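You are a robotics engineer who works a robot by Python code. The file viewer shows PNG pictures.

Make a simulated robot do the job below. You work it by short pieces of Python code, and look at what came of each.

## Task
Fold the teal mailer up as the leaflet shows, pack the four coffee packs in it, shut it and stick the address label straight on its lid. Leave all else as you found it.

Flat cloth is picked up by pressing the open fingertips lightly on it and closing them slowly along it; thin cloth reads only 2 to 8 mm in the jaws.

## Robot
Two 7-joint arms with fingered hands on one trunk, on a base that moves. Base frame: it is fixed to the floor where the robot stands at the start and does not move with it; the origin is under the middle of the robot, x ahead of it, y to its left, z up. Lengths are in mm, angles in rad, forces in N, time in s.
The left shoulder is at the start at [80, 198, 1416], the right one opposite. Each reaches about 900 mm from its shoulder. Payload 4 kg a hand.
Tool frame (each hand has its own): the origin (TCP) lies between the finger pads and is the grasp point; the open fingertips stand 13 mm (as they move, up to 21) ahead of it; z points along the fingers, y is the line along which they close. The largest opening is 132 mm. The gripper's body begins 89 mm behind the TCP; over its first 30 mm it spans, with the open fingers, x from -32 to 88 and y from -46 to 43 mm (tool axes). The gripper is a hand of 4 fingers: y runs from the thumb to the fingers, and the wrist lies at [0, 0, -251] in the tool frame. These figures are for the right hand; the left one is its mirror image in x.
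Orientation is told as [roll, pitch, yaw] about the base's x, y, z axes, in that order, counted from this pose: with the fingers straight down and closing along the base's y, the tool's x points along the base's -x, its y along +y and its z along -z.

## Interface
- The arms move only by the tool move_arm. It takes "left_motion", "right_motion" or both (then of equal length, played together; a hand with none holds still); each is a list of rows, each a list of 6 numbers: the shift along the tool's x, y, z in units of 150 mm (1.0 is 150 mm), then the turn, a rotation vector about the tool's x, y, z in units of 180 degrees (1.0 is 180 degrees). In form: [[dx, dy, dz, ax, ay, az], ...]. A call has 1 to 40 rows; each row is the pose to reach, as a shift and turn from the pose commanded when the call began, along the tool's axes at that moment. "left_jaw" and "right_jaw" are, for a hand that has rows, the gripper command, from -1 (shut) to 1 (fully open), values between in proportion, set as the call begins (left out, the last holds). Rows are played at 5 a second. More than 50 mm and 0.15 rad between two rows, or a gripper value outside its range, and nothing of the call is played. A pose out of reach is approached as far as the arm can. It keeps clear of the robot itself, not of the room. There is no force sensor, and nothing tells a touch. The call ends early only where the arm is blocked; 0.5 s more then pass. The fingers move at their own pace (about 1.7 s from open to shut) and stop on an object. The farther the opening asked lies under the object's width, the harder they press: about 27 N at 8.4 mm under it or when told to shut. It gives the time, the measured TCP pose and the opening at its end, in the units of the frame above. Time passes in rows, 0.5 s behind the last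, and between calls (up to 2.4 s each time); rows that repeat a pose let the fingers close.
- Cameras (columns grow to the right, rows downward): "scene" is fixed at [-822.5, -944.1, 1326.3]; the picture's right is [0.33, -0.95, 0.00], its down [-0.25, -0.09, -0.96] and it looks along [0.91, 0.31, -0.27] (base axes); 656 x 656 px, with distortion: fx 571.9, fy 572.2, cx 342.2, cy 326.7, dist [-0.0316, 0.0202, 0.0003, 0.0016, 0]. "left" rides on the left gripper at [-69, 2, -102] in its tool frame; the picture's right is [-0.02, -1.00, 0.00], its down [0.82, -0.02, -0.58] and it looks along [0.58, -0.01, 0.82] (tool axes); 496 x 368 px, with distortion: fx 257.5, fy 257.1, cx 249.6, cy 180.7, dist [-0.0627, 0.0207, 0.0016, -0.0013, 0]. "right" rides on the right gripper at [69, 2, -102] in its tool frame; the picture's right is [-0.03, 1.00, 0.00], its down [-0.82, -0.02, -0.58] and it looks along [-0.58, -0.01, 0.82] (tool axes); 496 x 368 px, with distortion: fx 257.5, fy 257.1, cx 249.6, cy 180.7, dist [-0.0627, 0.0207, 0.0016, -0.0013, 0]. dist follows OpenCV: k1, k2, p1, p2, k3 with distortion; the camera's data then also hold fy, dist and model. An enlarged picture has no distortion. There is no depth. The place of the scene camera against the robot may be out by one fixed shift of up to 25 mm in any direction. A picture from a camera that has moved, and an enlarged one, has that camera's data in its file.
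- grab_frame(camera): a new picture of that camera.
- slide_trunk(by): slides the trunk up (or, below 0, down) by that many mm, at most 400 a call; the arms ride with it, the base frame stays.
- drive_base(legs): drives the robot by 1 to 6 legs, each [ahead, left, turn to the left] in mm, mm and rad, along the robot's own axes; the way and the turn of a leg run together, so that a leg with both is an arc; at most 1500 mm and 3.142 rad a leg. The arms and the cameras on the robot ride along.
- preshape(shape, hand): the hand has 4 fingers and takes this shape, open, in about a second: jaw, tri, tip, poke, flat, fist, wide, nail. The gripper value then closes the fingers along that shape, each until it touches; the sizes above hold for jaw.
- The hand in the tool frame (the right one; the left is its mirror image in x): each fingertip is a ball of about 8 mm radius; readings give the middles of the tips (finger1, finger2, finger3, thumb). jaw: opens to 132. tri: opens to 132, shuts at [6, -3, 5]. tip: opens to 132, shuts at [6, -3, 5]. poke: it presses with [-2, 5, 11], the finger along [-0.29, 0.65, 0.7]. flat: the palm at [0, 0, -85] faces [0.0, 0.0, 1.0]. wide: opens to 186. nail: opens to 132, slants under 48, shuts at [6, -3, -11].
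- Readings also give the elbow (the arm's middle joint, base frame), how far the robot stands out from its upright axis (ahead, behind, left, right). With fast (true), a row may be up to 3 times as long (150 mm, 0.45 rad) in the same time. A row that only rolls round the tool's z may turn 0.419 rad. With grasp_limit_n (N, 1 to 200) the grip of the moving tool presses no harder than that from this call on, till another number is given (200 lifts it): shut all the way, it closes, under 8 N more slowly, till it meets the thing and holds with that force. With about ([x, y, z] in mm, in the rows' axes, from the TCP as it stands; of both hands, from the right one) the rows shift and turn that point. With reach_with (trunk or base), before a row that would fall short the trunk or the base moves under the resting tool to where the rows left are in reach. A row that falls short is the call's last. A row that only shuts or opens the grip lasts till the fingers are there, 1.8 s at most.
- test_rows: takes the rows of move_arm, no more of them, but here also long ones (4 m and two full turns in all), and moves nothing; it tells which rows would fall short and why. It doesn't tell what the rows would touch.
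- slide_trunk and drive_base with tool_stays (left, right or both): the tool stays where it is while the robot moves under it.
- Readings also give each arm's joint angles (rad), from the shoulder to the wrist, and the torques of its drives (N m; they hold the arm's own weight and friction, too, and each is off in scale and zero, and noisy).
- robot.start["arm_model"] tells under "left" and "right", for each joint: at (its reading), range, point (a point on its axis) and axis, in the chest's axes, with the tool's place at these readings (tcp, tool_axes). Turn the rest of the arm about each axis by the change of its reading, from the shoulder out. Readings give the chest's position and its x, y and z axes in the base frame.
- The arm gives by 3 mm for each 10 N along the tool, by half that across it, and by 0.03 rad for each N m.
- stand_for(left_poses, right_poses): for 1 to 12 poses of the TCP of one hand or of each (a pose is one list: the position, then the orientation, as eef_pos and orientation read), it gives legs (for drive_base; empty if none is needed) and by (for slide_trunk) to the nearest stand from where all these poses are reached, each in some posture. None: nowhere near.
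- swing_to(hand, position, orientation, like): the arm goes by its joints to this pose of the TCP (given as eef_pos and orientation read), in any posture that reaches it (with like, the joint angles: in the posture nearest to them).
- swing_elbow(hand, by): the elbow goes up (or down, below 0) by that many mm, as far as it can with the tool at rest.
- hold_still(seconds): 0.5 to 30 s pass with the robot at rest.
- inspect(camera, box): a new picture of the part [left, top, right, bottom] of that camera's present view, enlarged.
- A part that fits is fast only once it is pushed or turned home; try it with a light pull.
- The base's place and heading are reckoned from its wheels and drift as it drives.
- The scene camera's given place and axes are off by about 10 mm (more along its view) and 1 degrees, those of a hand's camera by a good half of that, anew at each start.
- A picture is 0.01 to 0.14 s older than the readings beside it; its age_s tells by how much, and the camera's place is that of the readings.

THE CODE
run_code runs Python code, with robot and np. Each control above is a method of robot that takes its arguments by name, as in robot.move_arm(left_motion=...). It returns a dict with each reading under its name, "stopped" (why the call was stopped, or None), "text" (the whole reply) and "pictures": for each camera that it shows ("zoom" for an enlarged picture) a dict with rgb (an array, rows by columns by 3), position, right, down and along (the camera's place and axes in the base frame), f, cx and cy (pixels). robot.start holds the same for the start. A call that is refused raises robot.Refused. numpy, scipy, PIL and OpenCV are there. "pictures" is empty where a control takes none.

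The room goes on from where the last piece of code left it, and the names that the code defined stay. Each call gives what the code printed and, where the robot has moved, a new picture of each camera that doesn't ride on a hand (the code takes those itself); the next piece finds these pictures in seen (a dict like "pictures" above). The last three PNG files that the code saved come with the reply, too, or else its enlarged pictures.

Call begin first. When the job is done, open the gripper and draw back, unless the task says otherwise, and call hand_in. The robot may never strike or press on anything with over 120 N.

Request:
begin()

```text
The code runs in /workdir/runs/start0.
t: 0.0
left_eef_pos: [466.1, 295.3, 1023.4]
left_orientation: [0.001, 0.001, -0.001]
left_grip_width: 131.7
left_shape: jaw
left_fingertips: [[-18.2, 73.8, 5.5], [18.9, 73.5, 4.9], [18.1, -74.4, 5.1], [-18.2, -74.1, 4.9]]
left_joint angles: [0.25, -0.298, 1.197, 1.114, 1.145, -2.695, 2.464]
left_joint torques: [-0.14, 9.63, 13.12, 5.43, -0.19, -0.02, -0.03]
left_elbow: [181.0, 223.7, 1178.7]
right_eef_pos: [331.0, -413.4, 1054.0]
right_orientation: [-0.001, -0.001, 0.001]
right_grip_width: 131.9
right_shape: jaw
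right_fingertips: [[18.6, 73.5, 4.3], [-17.0, 73.8, 4.7], [-17.7, -73.9, 5.1], [18.4, -74.3, 4.6]]
right_joint angles: [0.714, -0.686, 1.513, 1.216, 1.906, 2.798, -0.379]
right_joint torques: [-0.3, 6.56, 11.81, 5.07, -0.2, 0.07, 0.01]
right_elbow: [109.2, -223.9, 1197.7]
trunk travel left (down, up): [-825.0, 15.0]
robot x, y, heading: [0.1, -1.9, 0.003]
stands out: [560.0, 275.0, 379.0, 496.0]
chest position: [0.9, -1.5, 1416.6]
chest axes: [[1.0, 0.0, -0.0014], [0.0, 1.0, 0.0002], [0.0014, -0.0002, 1.0]]
at 0 s; pictures: scene
```

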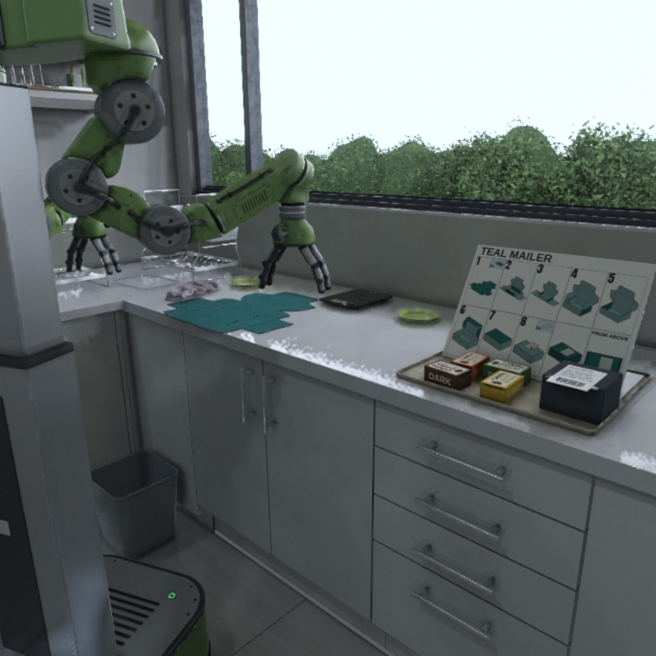

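```python
from PIL import Image
import cv2, json
def save(p,name,scale=1):
    im=Image.fromarray(np.asarray(p['rgb']).astype(np.uint8))
    if scale!=1: im=im.resize((int(im.width*scale),int(im.height*scale)),Image.LANCZOS)
    im.save(name)
r=robot.inspect(camera='scene',box=[440,235,656,400])
save(r['pictures']['zoom'],'a.png')
print(r['text'])
print({k:v for k,v in r['pictures']['zoom'].items() if k!='rgb'}, r['pictures']['zoom']['rgb'].shape)
r=robot.grab_frame(camera='left'); save(r['pictures']['left'],'b.png',2)
print({k:v for k,v in r['pictures']['left'].items() if k!='rgb'})
r=robot.grab_frame(camera='right'); save(r['pictures']['right'],'c.png',2)
print(robot.start.keys())
print(robot.start['arm_model'])
```

```text
3.01 times; it has an f, cx and cy of its own
{'position': array([-822.5, -944.1, 1326.3]), 'right': array([ 0.3262, -0.9453,  0.    ]), 'down': array([-0.2515, -0.0868, -0.964 ]), 'along': array([ 0.9112,  0.3144, -0.2661]), 'f': 1722.6, 'cx': -294.7, 'cy': 356.0, 'age_s': 0.083} (656, 656, 3)
{'position': array([ 535.4,  297.3, 1124.8]), 'right': array([ 2.590e-02, -9.997e-01, -4.000e-04]), 'down': array([-0.8159, -0.0214,  0.5778]), 'along': array([-0.5776, -0.0146, -0.8162]), 'f': 257.5, 'cx': 249.6, 'cy': 180.7, 'fy': 257.1, 'dist': array([-0.0627,  0.0207,  0.0016, -0.0013,  0.    ]), 'model': 'radial', 'age_s': 0.029}
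dict_keys(['stopped', 'text', 't', 'left_eef_pos', 'left_orientation', 'left_grip_width', 'left_shape', 'left_fingertips', 'left_joint angles', 'left_joint torques', 'left_elbow', 'right_eef_pos', 'right_orientation', 'right_grip_width', 'right_shape', 'right_fingertips', 'right_joint angles', 'right_joint torques', 'right_elbow', 'trunk travel left (down, up)', 'robot x, y, heading', 'stands out', 'chest position', 'chest axes', 'pictures', 'arm_model'])
{'left': {'at': [0.25028, -0.29793, 1.19677, 1.11404, 1.14424, -2.69531, 2.46458], 'range': [[-1.8675, 1.8675], [-1.15192, 2.16421], [-0.45379, 1.65806], [0.03491, 2.56563], [-2.86234, 2.86234], [-2.86234, 2.86234], [-3.00197, 3.00197]], 'point': [[77.8, 197.8, 100.3], [78.0, 197.8, 0.2], [30.4, 185.5, -160.4], [179.6, 223.7, -236.5], [280.0, 249.3, -227.2], [461.6, 295.8, -138.1], [461.8, 295.9, -208.1]], 'axis': [[-0.0014, 0.0002, 1.0], [0.2477, -0.9688, 0.0005], [0.2477, -0.9688, 0.0005], [0.2477, -0.9688, 0.0005], [-0.8751, -0.224, -0.4291], [-0.6767, -0.5426, 0.4976], [-0.003, -0.0009, 1.0]], 'slides': [False, False, False, False, False, False, False], 'tcp': [462.4, 296.0, -389.5], 'tool_axes': [[-1.0, 0.0004, -0.003], [0.0004, 1.0, 0.0009], [0.003, 0.0009, -1.0]]}, 'right': {'at': [0.71332, -0.68644, 1.5139, 1.21737, 1.90642, 2.79689, -0.37804], 'range': [[-1.8675, 1.8675], [-1.15192, 2.16421], [-0.45379, 1.65806], [0.03491, 2.56563], [-2.86234, 2.86234], [-2.86234, 2.86234], [-3.00197, 3.00197]], 'point': [[77.8, -197.3, 100.3], [78.0, -197.3, 0.3], [-2.4, -127.6, -129.7], [109.7, -224.5, -216.7], [187.8, -292.1, -204.1], [327.3, -412.9, -109.1], [327.5, -412.9, -179.1]], 'axis': [[0.0014, -0.0002, -1.0], [-0.6544, -0.7562, -0.0008], [-0.6544, -0.7562, -0.0008], [-0.6544, -0.7562, -0.0008], [0.6722, -0.5822, 0.4575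], [0.806, -0.3199, -0.498], [0.0026, -0.0004, -1.0]], 'slides': [False, False, False, False, False, False, False], 'tcp': [327.9, -413.0, -360.5], 'tool_axes': [[-1.0, 0.0001, -0.0025], [0.0001, 1.0, -0.0004], [0.0026, -0.0004, -1.0]]}}
at 0 s; pictures: a.png, b.png, c.png
```

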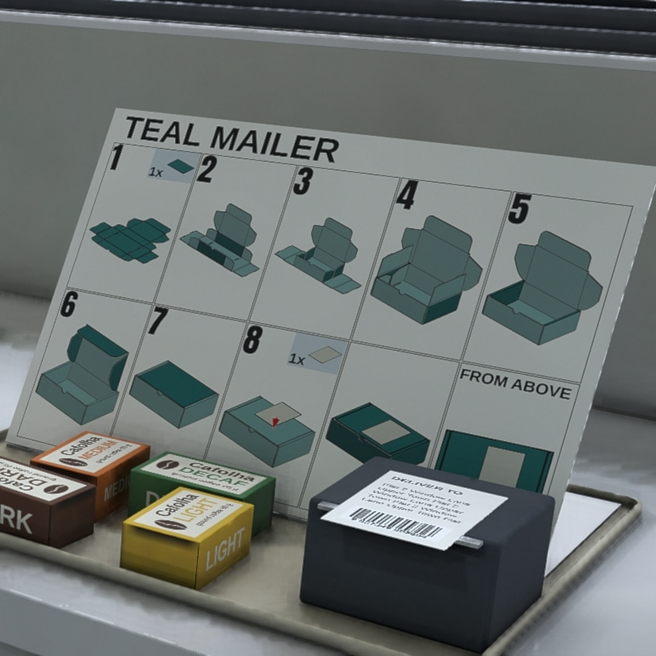

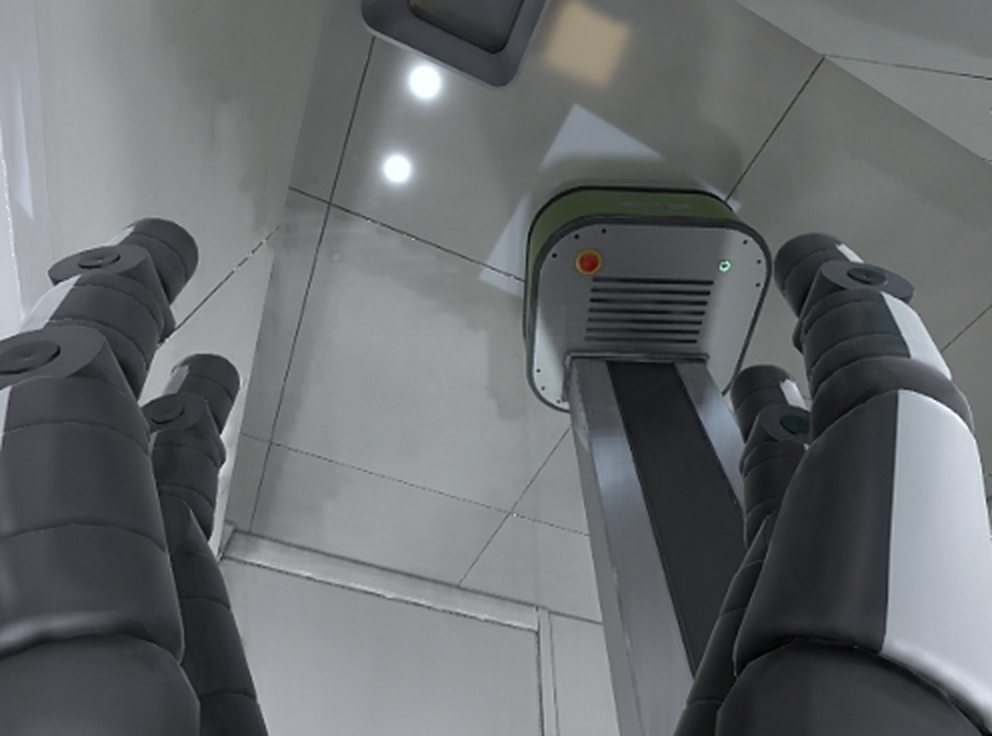

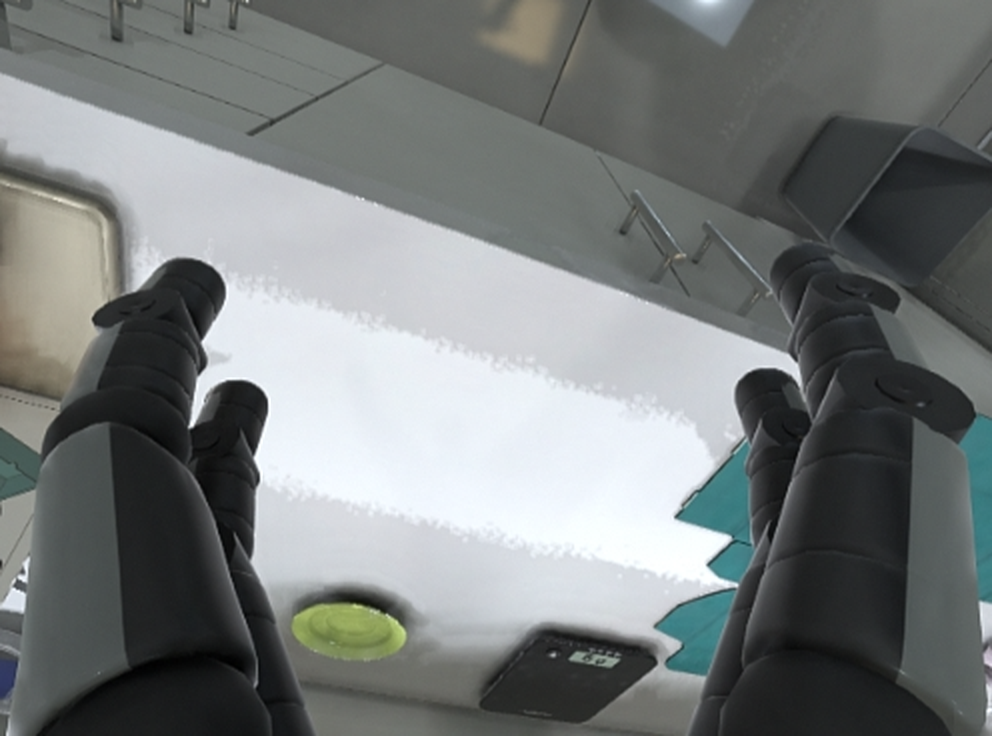

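```python
def zoom(cam,box,name,scale=1):
    r=robot.inspect(camera=cam,box=box); p=r['pictures']['zoom']; save(p,name,scale); return p
z1=zoom('scene',[462,250,562,350],'a.png',1.5)
z2=zoom('scene',[550,260,650,360],'b.png',1.5)
z3=zoom('scene',[155,225,335,405],'c.png',1.5)
```

```text
at 0 s; pictures: a.png, b.png, c.png
```

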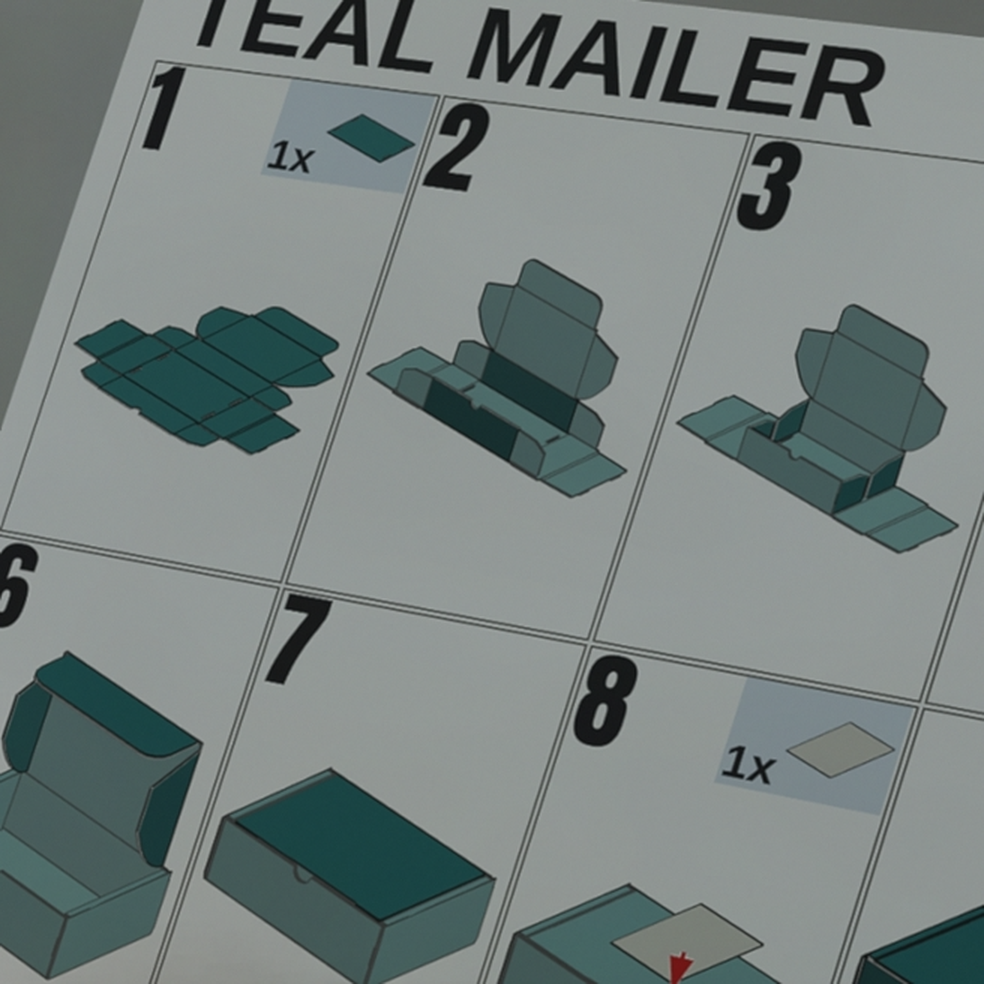

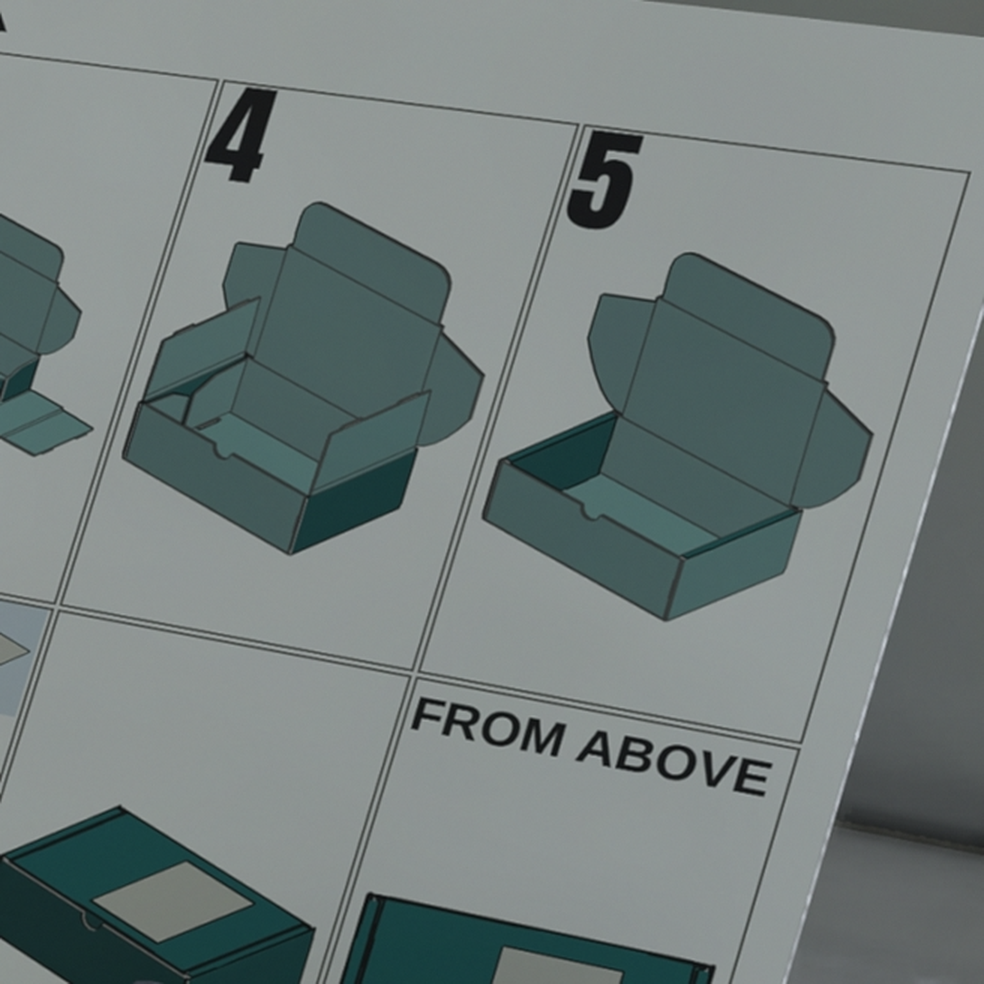

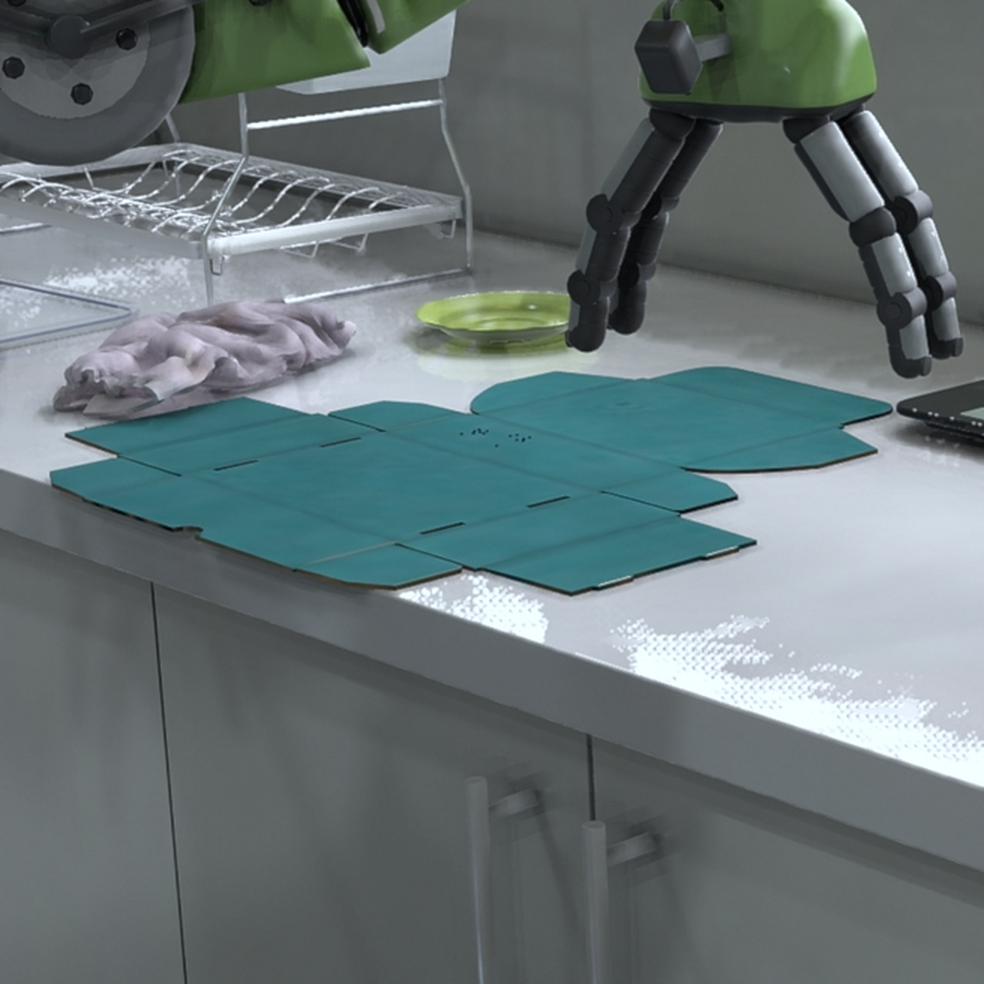

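```python
from scipy.spatial.transform import Rotation as Rot, Slerp
np.set_printoptions(precision=1,suppress=True,linewidth=160)
R0=np.diag([-1.,1,-1])
def rpy2R(o): return Rot.from_euler('xyz',o).as_matrix()@R0
def R2rpy(R): return Rot.from_matrix(R@R0.T).as_euler('xyz')
def ray(p,uv):
    uv=np.array(uv,float).reshape(-1,2)
    K=np.array([[p['f'],0,p['cx']],[0,p.get('fy',p['f']),p['cy']],[0,0,1]])
    d=np.array(p['dist'],float) if 'dist' in p else np.zeros(5)
    n=cv2.undistortPoints(uv.reshape(-1,1,2),K,d).reshape(-1,2)
    v=n[:,:1]*np.array(p['right'])+n[:,1:]*np.array(p['down'])+np.array(p['along'])
    return np.array(p['position'],float),v/np.linalg.norm(v,axis=1,keepdims=True)
def onz(p,uv,z):
    o,v=ray(p,uv); return o+v*((z-o[2])/v[:,2:])
def proj(p,X):
    X=np.array(X,float).reshape(-1,3)-np.array(p['position'])
    c=np.stack([X@np.array(p['right']),X@np.array(p['down']),X@np.array(p['along'])],1)
    K=np.array([[p['f'],0,p['cx']],[0,p.get('fy',p['f']),p['cy']],[0,0,1]])
    d=np.array(p['dist'],float) if 'dist' in p else np.zeros(5)
    return cv2.projectPoints(c,np.zeros(3),np.zeros(3),K,d)[0].reshape(-1,2)
def tri(obs):
    A=np.zeros((3,3));b=np.zeros(3);L=[]
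    for p,uv in obs:
        o,v=ray(p,uv);v=v[0];M=np.eye(3)-np.outer(v,v);A+=M;b+=M@o;L.append((o,M))
    X=np.linalg.solve(A,b);return X,[float(np.linalg.norm(M@(X-o))) for o,M in L]
pr=robot.grab_frame(camera='right')['pictures']['right']
print(tri([(pr,[675/2,517/2]),(z3,[575/1.5,592/1.5])]))
print(tri([(pr,[708/2,566/2]),(z3,[738/1.5,497/1.5])]))
print(tri([(pr,[675/2,517/2]),(z3,[756/1.5,541/1.5])]))
print(tri([(pr,[655/2,627/2]),(z3,[816/1.5,466/1.5])]))
print(tri([(pr,[665/2,667/2]),(z3,[878/1.5,450/1.5])]))
```

```text
(array([ 581.3, -250.1,  888.9]), [35.62783210508156, 35.62783210508159])
(array([ 655.8, -257.6,  910.3]), [13.3622526006034, 13.362252600603336])
(array([ 600.2, -293. ,  902.6]), [12.939567305819237, 12.93956730581917])
(array([ 760.2, -272.3,  905. ]), [1.4634106102895252, 1.463410610289404])
(array([ 968.9, -219.7,  858.5]), [9.397796865354096, 9.397796865354104])
at 0 s; pictures: none, as the robot has not moved
```

```python
ps=robot.grab_frame(camera='scene')['pictures']['scene']
print('edge right cam',onz(pr,np.array([[0,45],[360,198],[780,350]])/2,900))
print('edge scene',onz(ps,[[125,302],[270,349],[400,390],[650,477]],900))
print('left counter edge',onz(ps,[[62,313],[125,302]],900))
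print('blank',onz(z3,np.array([[52,472],[385,585],[462,568],[575,590],[756,540],[738,495],[878,450],[893,408],[715,368],[555,372],[385,402],[245,398],[66,434],[180,474],[398,544],[600,491],[380,432]])/1.5,903))
print('tray',onz(ps,[[397,373],[592,432],[652,376]],915))
print('scale',onz(ps,[[320,299],[355,307],[393,296]],915))
print('cloth',onz(ps,[[165,299],[220,288]],905))
```

```text
edge right cam [[ 268.6 -628.   900. ]
 [ 341.6 -482.2  900. ]
 [ 438.8 -244.2  900. ]]
edge scene [[  693.8   347.6   900. ]
 [  384.9  -339.8   900. ]
 [  225.4  -704.8   900. ]
 [   13.2 -1124.4   900. ]]
left counter edge [[505.1 432.3 900. ]
 [693.8 347.6 900. ]]
blank [[ 616.4  135.2  903. ]
 [ 472.8 -163.1  903. ]
 [ 512.9 -183.8  903. ]
 [ 495.4 -256.1  903. ]
 [ 611.1 -302.2  903. ]
 [ 695.  -254.4  903. ]
 [ 819.1 -288.2  903. ]
 [ 925.8 -255.9  903. ]
 [ 998.8 -102.2  903. ]
 [ 953.3   -8.8  903. ]
 [ 838.3   49.9  903. ]
 [ 819.8  138.9  903. ]
 [ 699.2  185.   903. ]
 [ 636.1   63.8  903. ]
 [ 543.1 -129.7  903. ]
 [ 678.3 -178.5  903. ]
 [ 764.9   10.6  903. ]]
tray [[  279.7  -685.    915. ]
 [  110.5 -1051.6   915. ]
 [  433.  -1188.6   915. ]]
scale [[ 884.6 -278.1  915. ]
 [ 814.8 -421.   915. ]
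 [1007.2 -493.   915. ]]
cloth [[757.1 233.7 905. ]
 [979.  153.1 905. ]]
at 0 s; pictures: none, as the robot has not moved
```

```python
pl=robot.grab_frame(camera='left')['pictures']['left']
th=np.radians(-24); U=np.array([np.cos(th),np.sin(th),0]); V=np.array([-np.sin(th),np.cos(th),0]); Z=np.array([0,0,1.])
def uvz(X): X=np.array(X); return np.stack([X@U,X@V,X@Z],-1)
print('bin bottom',uvz(onz(ps,[[133,558],[174,536],[102,530]],0)))
print('bin top',uvz(onz(ps,[[120,497],[179,471],[148,450],[91,473]],280)))
print('bin top L',uvz(onz(pl,np.array([[505,85],[362,20]])/2,280)))
print('base',uvz(onz(pl,np.array([[528,260],[600,188],[720,195],[765,260]])/2,100)))
print('rack',uvz(onz(z3,np.array([[210,303],[468,268],[132,310]])/1.5,900)))
last=robot.start
cmd={}
def meas(h,r=None):
    r=r or last
    return np.array(r[h+'_eef_pos'],float),rpy2R(r[h+'_orientation'])
def sync(*hs):
    for h in hs or ('left','right'): cmd[h]=meas(h)
sync()
def upd(r):
    global last
    if 'left_eef_pos' in r: last=r
    if r.get('stopped'): print('STOPPED:',r['stopped'])
    return r
def interp(a,b,s):
    rv=Rot.from_matrix(a[1].T@b[1]).as_rotvec()
    return a[0]+(b[0]-a[0])*s, a[1]@Rot.from_rotvec(rv*s).as_matrix()
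def dist(a,b): return np.linalg.norm(a[0]-b[0]),np.linalg.norm(Rot.from_matrix(a[1].T@b[1]).as_rotvec())
def torow(c,p):
    return list(c[1].T@(p[0]-c[0])/150)+list(Rot.from_matrix(c[1].T@p[1]).as_rotvec()/np.pi)
def dense(L,Rr,step,astep):
    ways={h:w for h,w in (('left',L),('right',Rr)) if w is not None}
    ways={h:([w] if isinstance(w,tuple) else list(w)) for h,w in ways.items()}
    n=max(len(w) for w in ways.values())
    for h in ways: ways[h]=[cmd[h]]+ways[h]+[ways[h][-1]]*(n-len(ways[h]))
    out={h:[] for h in ways}
    for i in range(n):
        k=1
        for h,w in ways.items():
            d,a=dist(w[i],w[i+1]); k=max(k,int(np.ceil(d/step-1e-6)),int(np.ceil(a/astep-1e-6)))
        for h,w in ways.items():
            out[h]+=[interp(w[i],w[i+1],(j+1)/k) for j in range(k)]
    return out
def go(L=None,R=None,step=35,astep=0.12,lj=None,rj=None,hold=0,**kw):
    if L is None and lj is not None: L=cmd['left']
    if R is None and rj is not None: R=cmd['right']
    out=dense(L,R,step,astep)
    for h in out: out[h]+=[out[h][-1]]*hold
    n=len(next(iter(out.values()))); i=0
    while i<n:
        m=min(40,n-i)
        while m>1 and any(dist(cmd[h],p)[1]>2.9 for h in out for p in out[h][i:i+m]): m-=1
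        a={h+'_motion':[torow(cmd[h],p) for p in out[h][i:i+m]] for h in out}
        if lj is not None: a['left_jaw']=lj
        if rj is not None: a['right_jaw']=rj
        r=upd(robot.move_arm(**a,**kw))
        for h in out: cmd[h]=out[h][i+m-1]
        if r.get('stopped'):
            print(r['text']); sync(*out.keys()); return False
        i+=m
    return True
def test(L=None,R=None):
    a={}
    for h,w in (('left',L),('right',R)):
        if w is None: continue
        w=[w] if isinstance(w,tuple) else w
        a[h+'_motion']=[torow(cmd[h],p) for p in w]
    return robot.test_rows(**a)['text']
def st():
    for h in ('left','right'):
        p,Rm=meas(h); d=p-cmd[h][0]
        print(h,'uvz',uvz(p),'err',uvz(d),'aerr %.3f'%dist((p,Rm),cmd[h])[1],'grip',last[h+'_grip_width'],'q',np.round(last[h+'_joint angles'],2).tolist())
    print('t',last['t'],'base',last['robot x, y, heading'],'chest',last['chest position'])
print(test(L=[(cmd['left'][0]+[0,0,80],rpy2R([0,0,y])) for y in (0,-1,-2,-3)]))
print(test(L=[(cmd['left'][0]+[0,0,80],rpy2R([0,0,y])) for y in (0,1,2,3)]))
```

```text
bin bottom [[383.4 521.2   0. ]
 [552.2 527.8   0. ]
 [381.3 760.9   0. ]]
bin top [[346.5 480.1 280. ]
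 [574.4 487.3 280. ]
 [578.1 715.8 280. ]
 [348.2 704.4 280. ]]
bin top L [[284.2 439.9 280. ]
 [274.1 656.4 280. ]]
base [[ -19.2  236.7  100. ]
 [ 180.9  178.7  100. ]
 [ 276.6  -46.9  100. ]
 [ 207.4 -228.1  100. ]]
rack [[ 863.6  765.6  900. ]
 [1081.2  744.7  900. ]
 [ 810.1  783.4  900. ]]
every row is in reach
left fingertips at the last pose, as now bent (base frame): [[457.0, 220.0, 1100.0], [492.0, 225.0, 1101.0], [471.0, 372.0, 1101.0], [436.0, 367.0, 1100.0]]
left hand would fall short: row 2, 3, 4 (row 2: joint 3, 7 at its end (1 is at the shoulder); short by 1.0 mm and 0.559 rad; another posture of the arm reaches the last pose; with reach_with the robot looks for a place from which the rows are in reach)
left fingertips at the last pose, as now bent (base frame): [[436.0, 225.0, 1100.0], [471.0, 220.0, 1100.0], [492.0, 367.0, 1101.0], [457.0, 372.0, 1100.0]]
at 0 s; pictures: scene
```

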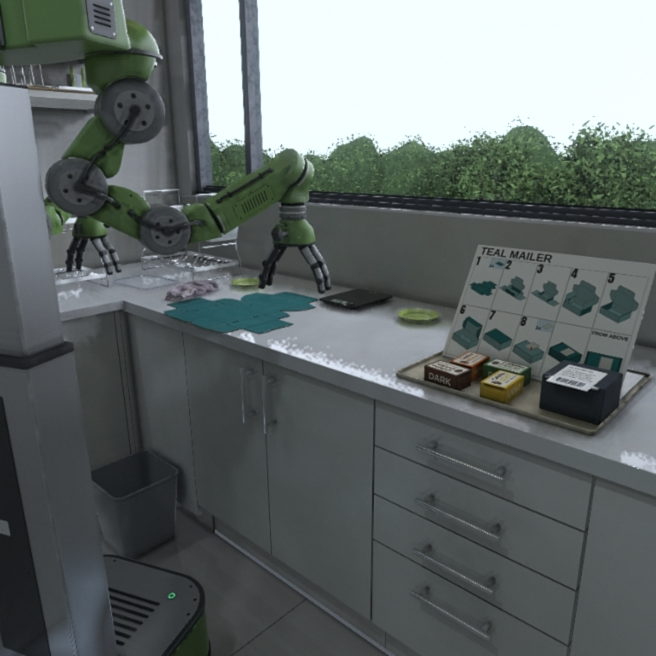

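```python
p=cmd['left'][0]+[0,0,80]
go(L=[(p,rpy2R([0,0,y])) for y in (0,-1,-2,-np.pi)],R=[(cmd['right'][0]+[0,0,50],rpy2R([0,0,0]))])
r=upd(robot.drive_base(legs=[[0,0,-0.419],[0,130,0]]))
sync(); st(); print(r['stands out'])
def grab(c,name=None,scale=2):
    p=robot.grab_frame(camera=c)['pictures'][c]
    if name: save(p,name,scale)
    return p
pl=grab('left','a.png'); pr=grab('right','b.png')
```

```text
left uvz [ 461.2  433.7 1054.4] err [0. 0. 0.] aerr 0.000 grip 131.7 q [0.25, -0.34, 1.33, 1.02, 1.12, -2.67, 2.1]
right uvz [ 331.9 -276.7 1066.7] err [0. 0. 0.] aerr 0.000 grip 131.9 q [0.72, -0.68, 1.49, 1.24, 1.92, 2.79, -0.37]
t 5.7 base [50.0, 120.5, -0.411] chest [55.1, 121.0, 1433.4]
[559.0, 275.0, 386.0, 494.0]
at 6 s; pictures: scene, a.png, b.png
```

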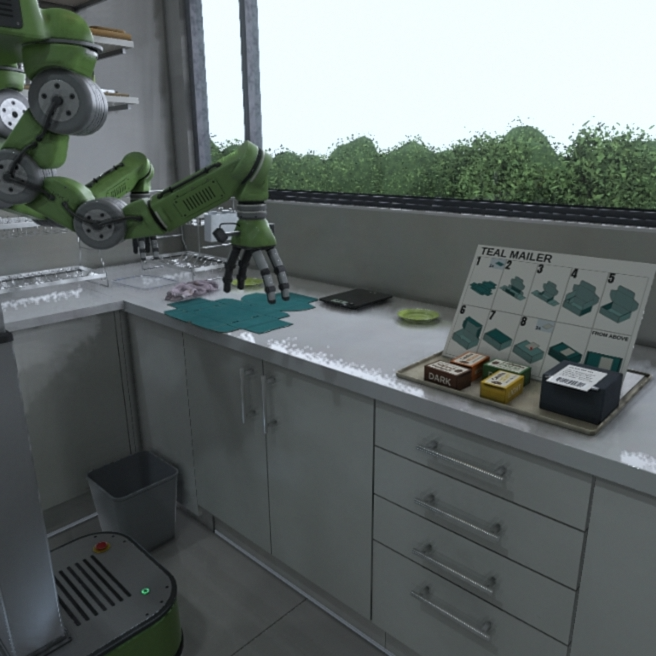

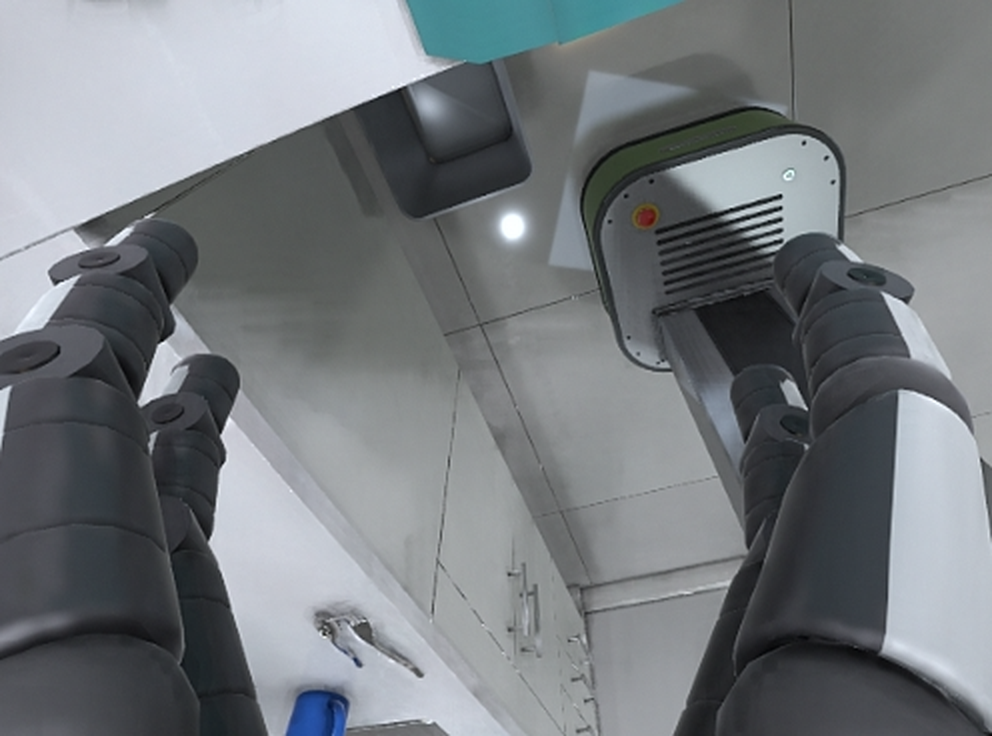

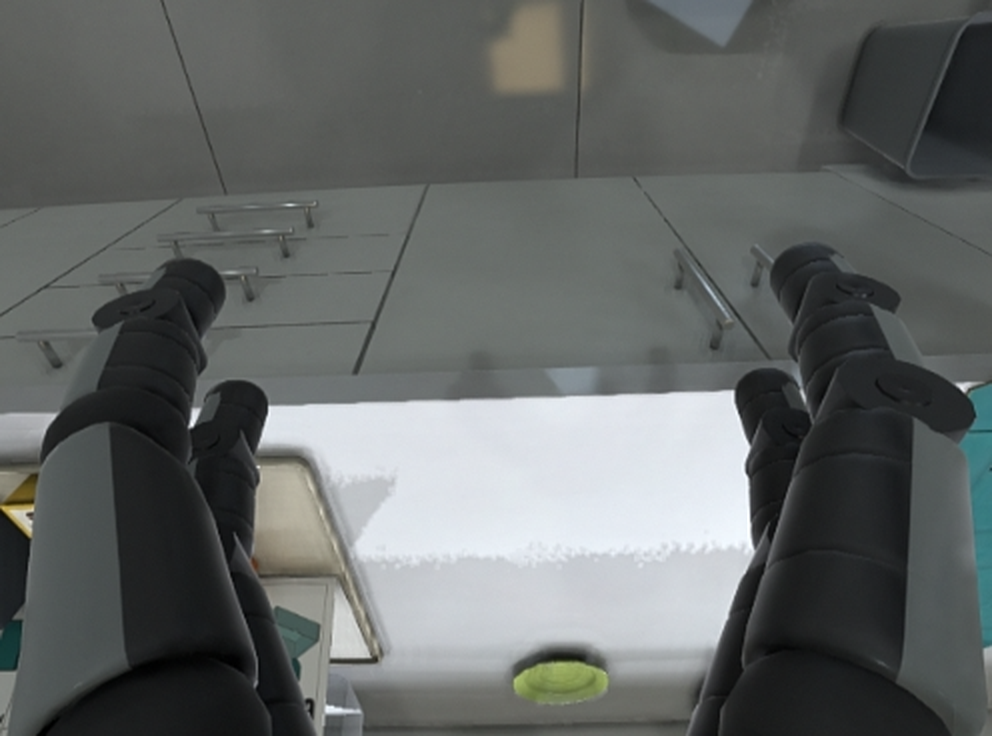

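```python
def Wp(u,v,z): return u*U+v*V+z*Z
def Ryaw(y,roll=0,pitch=0): return Rot.from_euler('z',th).as_matrix()@rpy2R([roll,pitch,y])
p=cmd['left'][0]
print(test(L=[(p,Ryaw(y)) for y in (-1,-2,-np.pi)]))
go(L=[(p,Ryaw(y)) for y in (-1,-2,-np.pi)])
print(last['text']); st()
```

```text
every row is in reach
left fingertips at the last pose, as now bent (base frame): [[550.0, 147.0, 1050.0], [583.0, 132.0, 1050.0], [643.0, 268.0, 1050.0], [610.0, 282.0, 1050.0]]
t: 11.7
left_eef_pos: [596.6, 208.4, 1055.8]
left_orientation: [0.0, -0.004, 2.723]
left_grip_width: 131.7
left_shape: jaw
left_fingertips: [[-18.2, 73.8, 5.5], [18.9, 73.5, 4.9], [18.1, -74.4, 5.1], [-18.2, -74.1, 4.9]]
left_joint angles: [0.255, -0.367, 1.393, 0.951, 1.073, -2.611, -0.763]
left_joint torques: [0.06, 9.11, 13.72, 5.66, -0.18, -0.03, -0.01]
left_elbow: [305.7, 252.6, 1218.4]
right_eef_pos: [189.3, -390.1, 1066.5]
right_orientation: [-0.001, 0.002, -0.41]
right_grip_width: 131.9
right_shape: jaw
right_fingertips: [[18.6, 73.5, 4.3], [-17.0, 73.8, 4.7], [-17.7, -73.9, 5.1], [18.4, -74.3, 4.6]]
right_joint angles: [0.716, -0.681, 1.485, 1.236, 1.916, 2.786, -0.37]
right_joint torques: [-0.11, 6.23, 11.91, 4.79, -0.2, 0.04, 0.06]
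right_elbow: [64.2, -127.9, 1211.6]
left joints allow a turn about the tool's z of: [2.443, -3.84]
trunk travel left (down, up): [-842.0, -2.0]
robot x, y, heading: [49.9, 120.2, -0.411]
stands out: [527.0, 275.0, 381.0, 496.0]
chest position: [54.4, 120.2, 1432.4]
chest axes: [[0.9174, -0.3979, -0.0015], [0.3979, 0.9174, 0.0001], [0.0013, -0.0007, 1.0]]
left uvz [ 460.3  433.  1055.8] err [-0.9 -0.6  1.4] aerr 0.004 grip 131.7 q [0.26, -0.37, 1.39, 0.95, 1.07, -2.61, -0.76]
right uvz [ 331.6 -279.4 1066.5] err [-0.3 -2.6 -0.2] aerr 0.003 grip 131.9 q [0.72, -0.68, 1.48, 1.24, 1.92, 2.79, -0.37]
t 11.7 base [49.9, 120.2, -0.411] chest [54.4, 120.2, 1432.4]
at 12 s; pictures: scene
```

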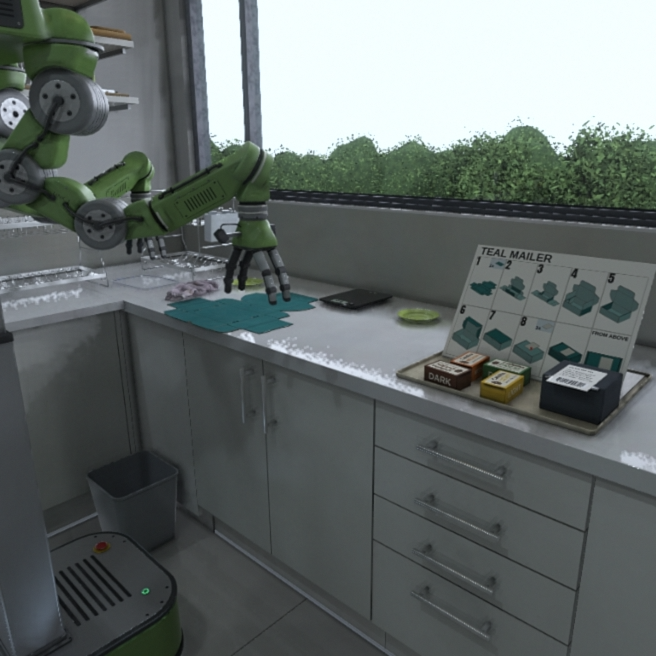

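```python
from scipy.optimize import least_squares
AM=robot.start['arm_model']
def rotm(a,t):
    a=np.asarray(a,float);a=a/np.linalg.norm(a);K=np.array([[0,-a[2],a[1]],[a[2],0,-a[0]],[-a[1],a[0],0]])
    return np.eye(3)+np.sin(t)*K+(1-np.cos(t))*K@K
def fk(h,q,r=None,full=False):
    r=r or last; m=AM[h]; Rm=np.array(r['chest axes']).T; t=np.array(r['chest position'],float); pts=[];axs=[]
    for i in range(7):
        P=np.array(m['point'][i]); pts.append(Rm@P+t); axs.append(Rm@np.array(m['axis'][i]))
        Ri=rotm(m['axis'][i],q[i]-m['at'][i]); t=t+Rm@(P-Ri@P); Rm=Rm@Ri
    p=Rm@np.array(m['tcp'])+t; Rt=Rm@np.array(m['tool_axes']).T
    return (p,Rt,np.array(pts),np.array(axs)) if full else (p,Rt)
for h in ('left','right'):
    p,Rm=fk(h,last[h+'_joint angles']); print(h,p-meas(h)[0],dist((p,Rm),meas(h)))
def ik(h,pose,q0=None,n=60):
    q=np.array(last[h+'_joint angles'] if q0 is None else q0,float); rg=np.array(AM[h]['range']); lo=rg[:,0]+.03;hi=rg[:,1]-.03
    for it in range(n):
        p,Rt,P,A=fk(h,q,full=True)
        e=np.r_[(pose[0]-p)/300,Rot.from_matrix(pose[1]@Rt.T).as_rotvec()]
        if np.linalg.norm(e)<1e-3: break
        J=np.vstack([np.cross(A,p-P).T/300,A.T]); free=np.ones(7,bool)
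        for _ in range(3):
            Jf=J*free; dq=Jf.T@np.linalg.solve(Jf@Jf.T+1e-3*np.eye(6),e)
            bad=((q<=lo)&(dq<0))|((q>=hi)&(dq>0))
            if not bad.any(): break
            free&=~bad
        q=np.clip(q+dq*min(1,0.3/max(1e-9,abs(dq).max())),lo,hi)
    return q,np.linalg.norm(e[:3])*300,np.linalg.norm(e[3:])
def go(L=None,R=None,step=35,astep=0.12,lj=None,rj=None,hold=0,**kw):
    if L is None and lj is not None: L=cmd['left']
    if R is None and rj is not None: R=cmd['right']
    out=dense(L,R,step,astep)
    for h in out: out[h]+=[out[h][-1]]*hold
    n=len(next(iter(out.values()))); i=0
    while i<n:
        m=min(40,n-i)
        for k in range(m):
            if any(dist(cmd[h],out[h][i+k])[1]>2.9 for h in out): m=k;break
        a={h+'_motion':[torow(cmd[h],p) for p in out[h][i:i+m]] for h in out}
        if lj is not None: a['left_jaw']=lj
        if rj is not None: a['right_jaw']=rj
        r=upd(robot.move_arm(**a,**kw))
        for h in out: cmd[h]=out[h][i+m-1]
        extra=[l for l in r['text'].split('\n') if l.split(':')[0] not in KEYS and 'joints allow' not in l]
        if extra: print('NOTE',extra)
        big=any(dist(cmd[h],meas(h))[0]>20 or dist(cmd[h],meas(h))[1]>0.15 for h in out)
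        if r.get('stopped') or big or any('short' in l for l in extra):
            print('ENDED EARLY',{h:np.round(dist(cmd[h],meas(h)),3).tolist() for h in out}); sync(*out.keys()); raise RuntimeError('move ended early')
        i+=m
    return True
KEYS=set(robot.start.keys())
def Rdir(h,zd,camd):
    """tool z along zd (u,v,z comps); camera side toward camd"""
    z=Wp(*zd); z=z/np.linalg.norm(z); c=Wp(*camd); c=c-z*(c@z); c/=np.linalg.norm(c)
    x=c if h=='right' else -c
    return np.stack([x,np.cross(z,x),z],1)
tgt=(Wp(600,230,1080),Rdir('left',(0.0,0,-1),(-1,0,0)))
print(test(L=tgt), ik('left',tgt))
```

```text
left [-0.5  1.5 -0.1] (np.float64(1.6396398753708572), np.float64(0.002531201470775411))
right [-0.3  1.9 -0.6] (np.float64(2.0373944115516522), np.float64(0.002212792663117056))
every row is in reach
left fingertips at the last pose, as now bent (base frame): [[593.0, -95.0, 1075.0], [626.0, -110.0, 1075.0], [687.0, 25.0, 1075.0], [654.0, 40.0, 1075.0]] (array([-0.2,  0.4,  1. ,  0.5,  0.9, -2.4, -0.5]), np.float64(0.040401790112860804), np.float64(6.008563416017968e-05))
at 12 s; pictures: scene
```

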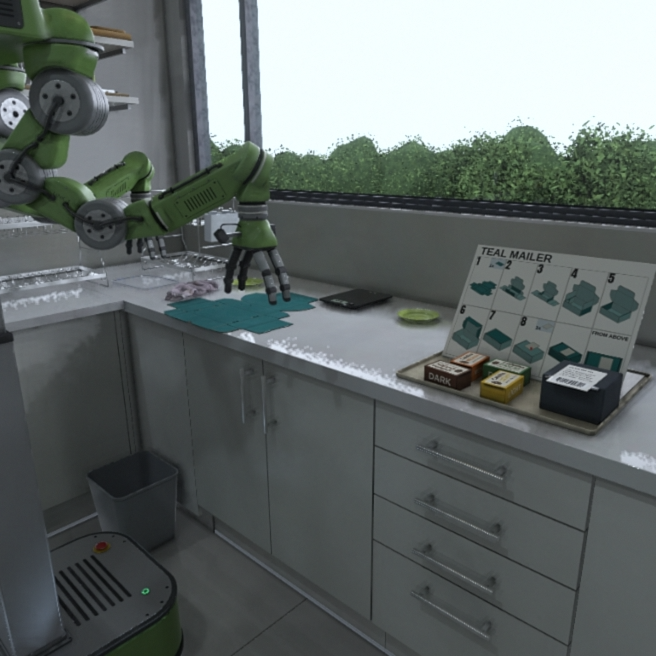

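```python
tgt=(Wp(550,215,1080),Rdir('left',(0.0,0,-1),(-1,0,0)))
go(L=tgt); st()
views=[]
views.append(grab('left','a.png'))
print(test(L=[(Wp(550,215,1080),Ryaw(-1.57)),(Wp(550,215,1080),Ryaw(0)),(Wp(640,215,1160),Rdir('left',(0.45,0,-1),(1,0,0)))]))
```

```text
left uvz [ 551.   214.5 1078.8] err [ 1.  -0.5 -1.2] aerr 0.004 grip 131.7 q [-0.24, 0.08, 1.27, 0.55, 0.95, -2.45, -0.39]
right uvz [ 332.4 -281.  1065.6] err [ 0.6 -4.2 -1.1] aerr 0.005 grip 131.9 q [0.72, -0.68, 1.48, 1.24, 1.92, 2.79, -0.37]
t 14.1 base [49.9, 120.2, -0.413] chest [53.6, 118.1, 1434.3]
left hand would fall short: row 2, 3 (row 2: joint 6, 7 at its end (1 is at the shoulder); short by 2.0 mm and 0.175 rad; another posture of the arm reaches the last pose; with reach_with the robot looks for a place from which the rows are in reach)
left fingertips at the last pose, as now bent (base frame): [[717.0, -5.0, 1163.0], [687.0, 8.0, 1148.0], [627.0, -127.0, 1148.0], [657.0, -140.0, 1163.0]]
at 14 s; pictures: scene, a.png
```

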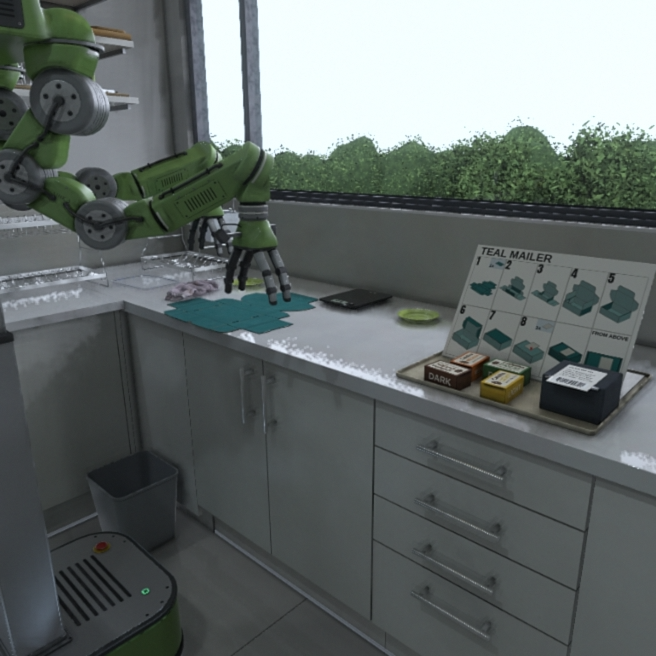

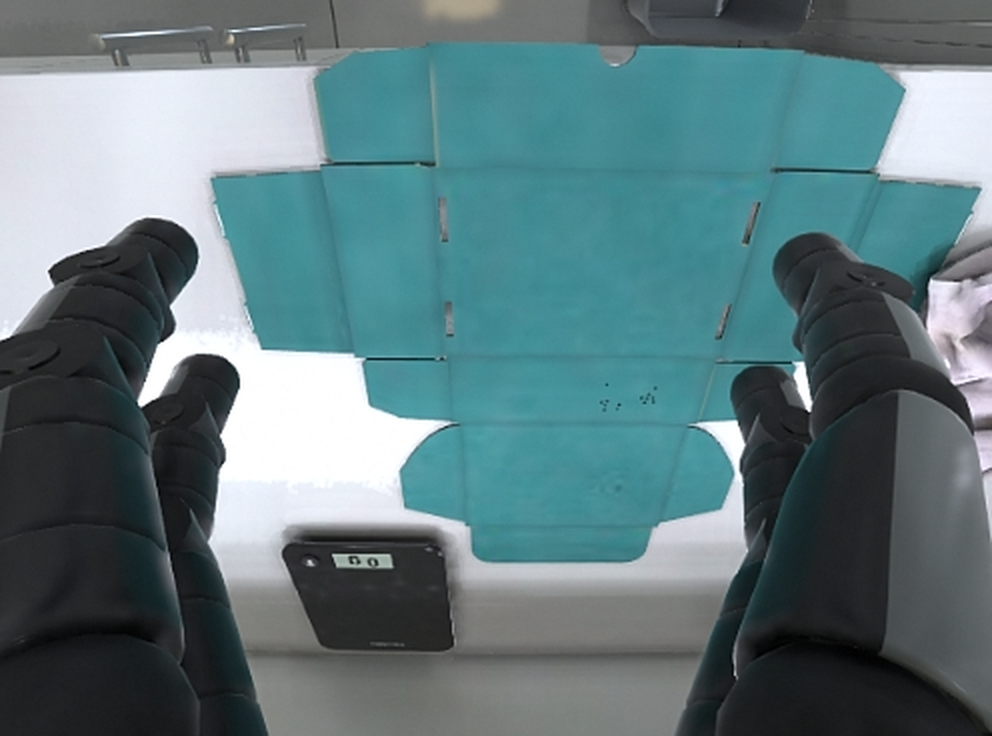

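```python
def shot(h,name=None,scale=2):
    p=grab(h,name,scale); p['tool']=meas(h); p['hand']=h; return p
views=[shot('left')]
for (u,v,z,zd,cd) in [(600,250,1050,(0,0,-1),(-1,1,0)),(640,330,1050,(0,-.2,-1),(0,1,0)),(560,150,1050,(0,0,-1),(-1,-1,0)),(560,215,1000,(0.0,0,-1),(-1,0,0)),(620,215,1060,(-0.15,0,-1),(-1,0,0))]:
    try:
        go(L=(Wp(u,v,z),Rdir('left',zd,cd)),hold=2)
    except RuntimeError as e: print(e)
    views.append(shot('left'))
go(L=(Wp(480,420,1040),Rdir('left',(0,0,-1),(-1,0,0))))
sync('right')
for (u,v,z,zd,cd) in [(550,140,1060,(0,0,-1),(-1,0,0)),(600,120,1050,(0,0,-1),(-1,-1,0)),(640,70,1050,(0,.2,-1),(0,-1,0)),(560,180,1050,(0,0,-1),(-1,1,0)),(560,170,1000,(0.0,0,-1),(-1,0,0)),(620,170,1050,(-0.1,0,-1),(-1,0,0))]:
    try:
        go(R=(Wp(u,v,z),Rdir('right',zd,cd)),hold=2)
    except RuntimeError as e: print(e)
    views.append(shot('right'))
st()
def sheet(ps_,name,cols=3):
    ims=[np.asarray(p['rgb']).astype(np.uint8) if isinstance(p,dict) else p for p in ps_]
    while len(ims)%cols: ims.append(np.zeros_like(ims[0]))
    Image.fromarray(np.vstack([np.hstack(ims[i:i+cols]) for i in range(0,len(ims),cols)])).save(name)
sheet(views,'a.png')
```

```text
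left uvz [ 477.6  420.3 1039.6] err [-2.4  0.3 -0.4] aerr 0.005 grip 131.7 q [0.21, -0.34, 1.39, 0.86, 0.96, -2.47, -0.84]
right uvz [ 621.1  171.2 1049.2] err [ 1.1  1.2 -0.8] aerr 0.007 grip 131.9 q [-0.39, 0.89, 0.36, 0.4, 2.42, 2.17, 1.22]
t 44.7 base [49.9, 120.2, -0.411] chest [56.1, 119.4, 1432.2]
at 45 s; pictures: scene, a.png
```

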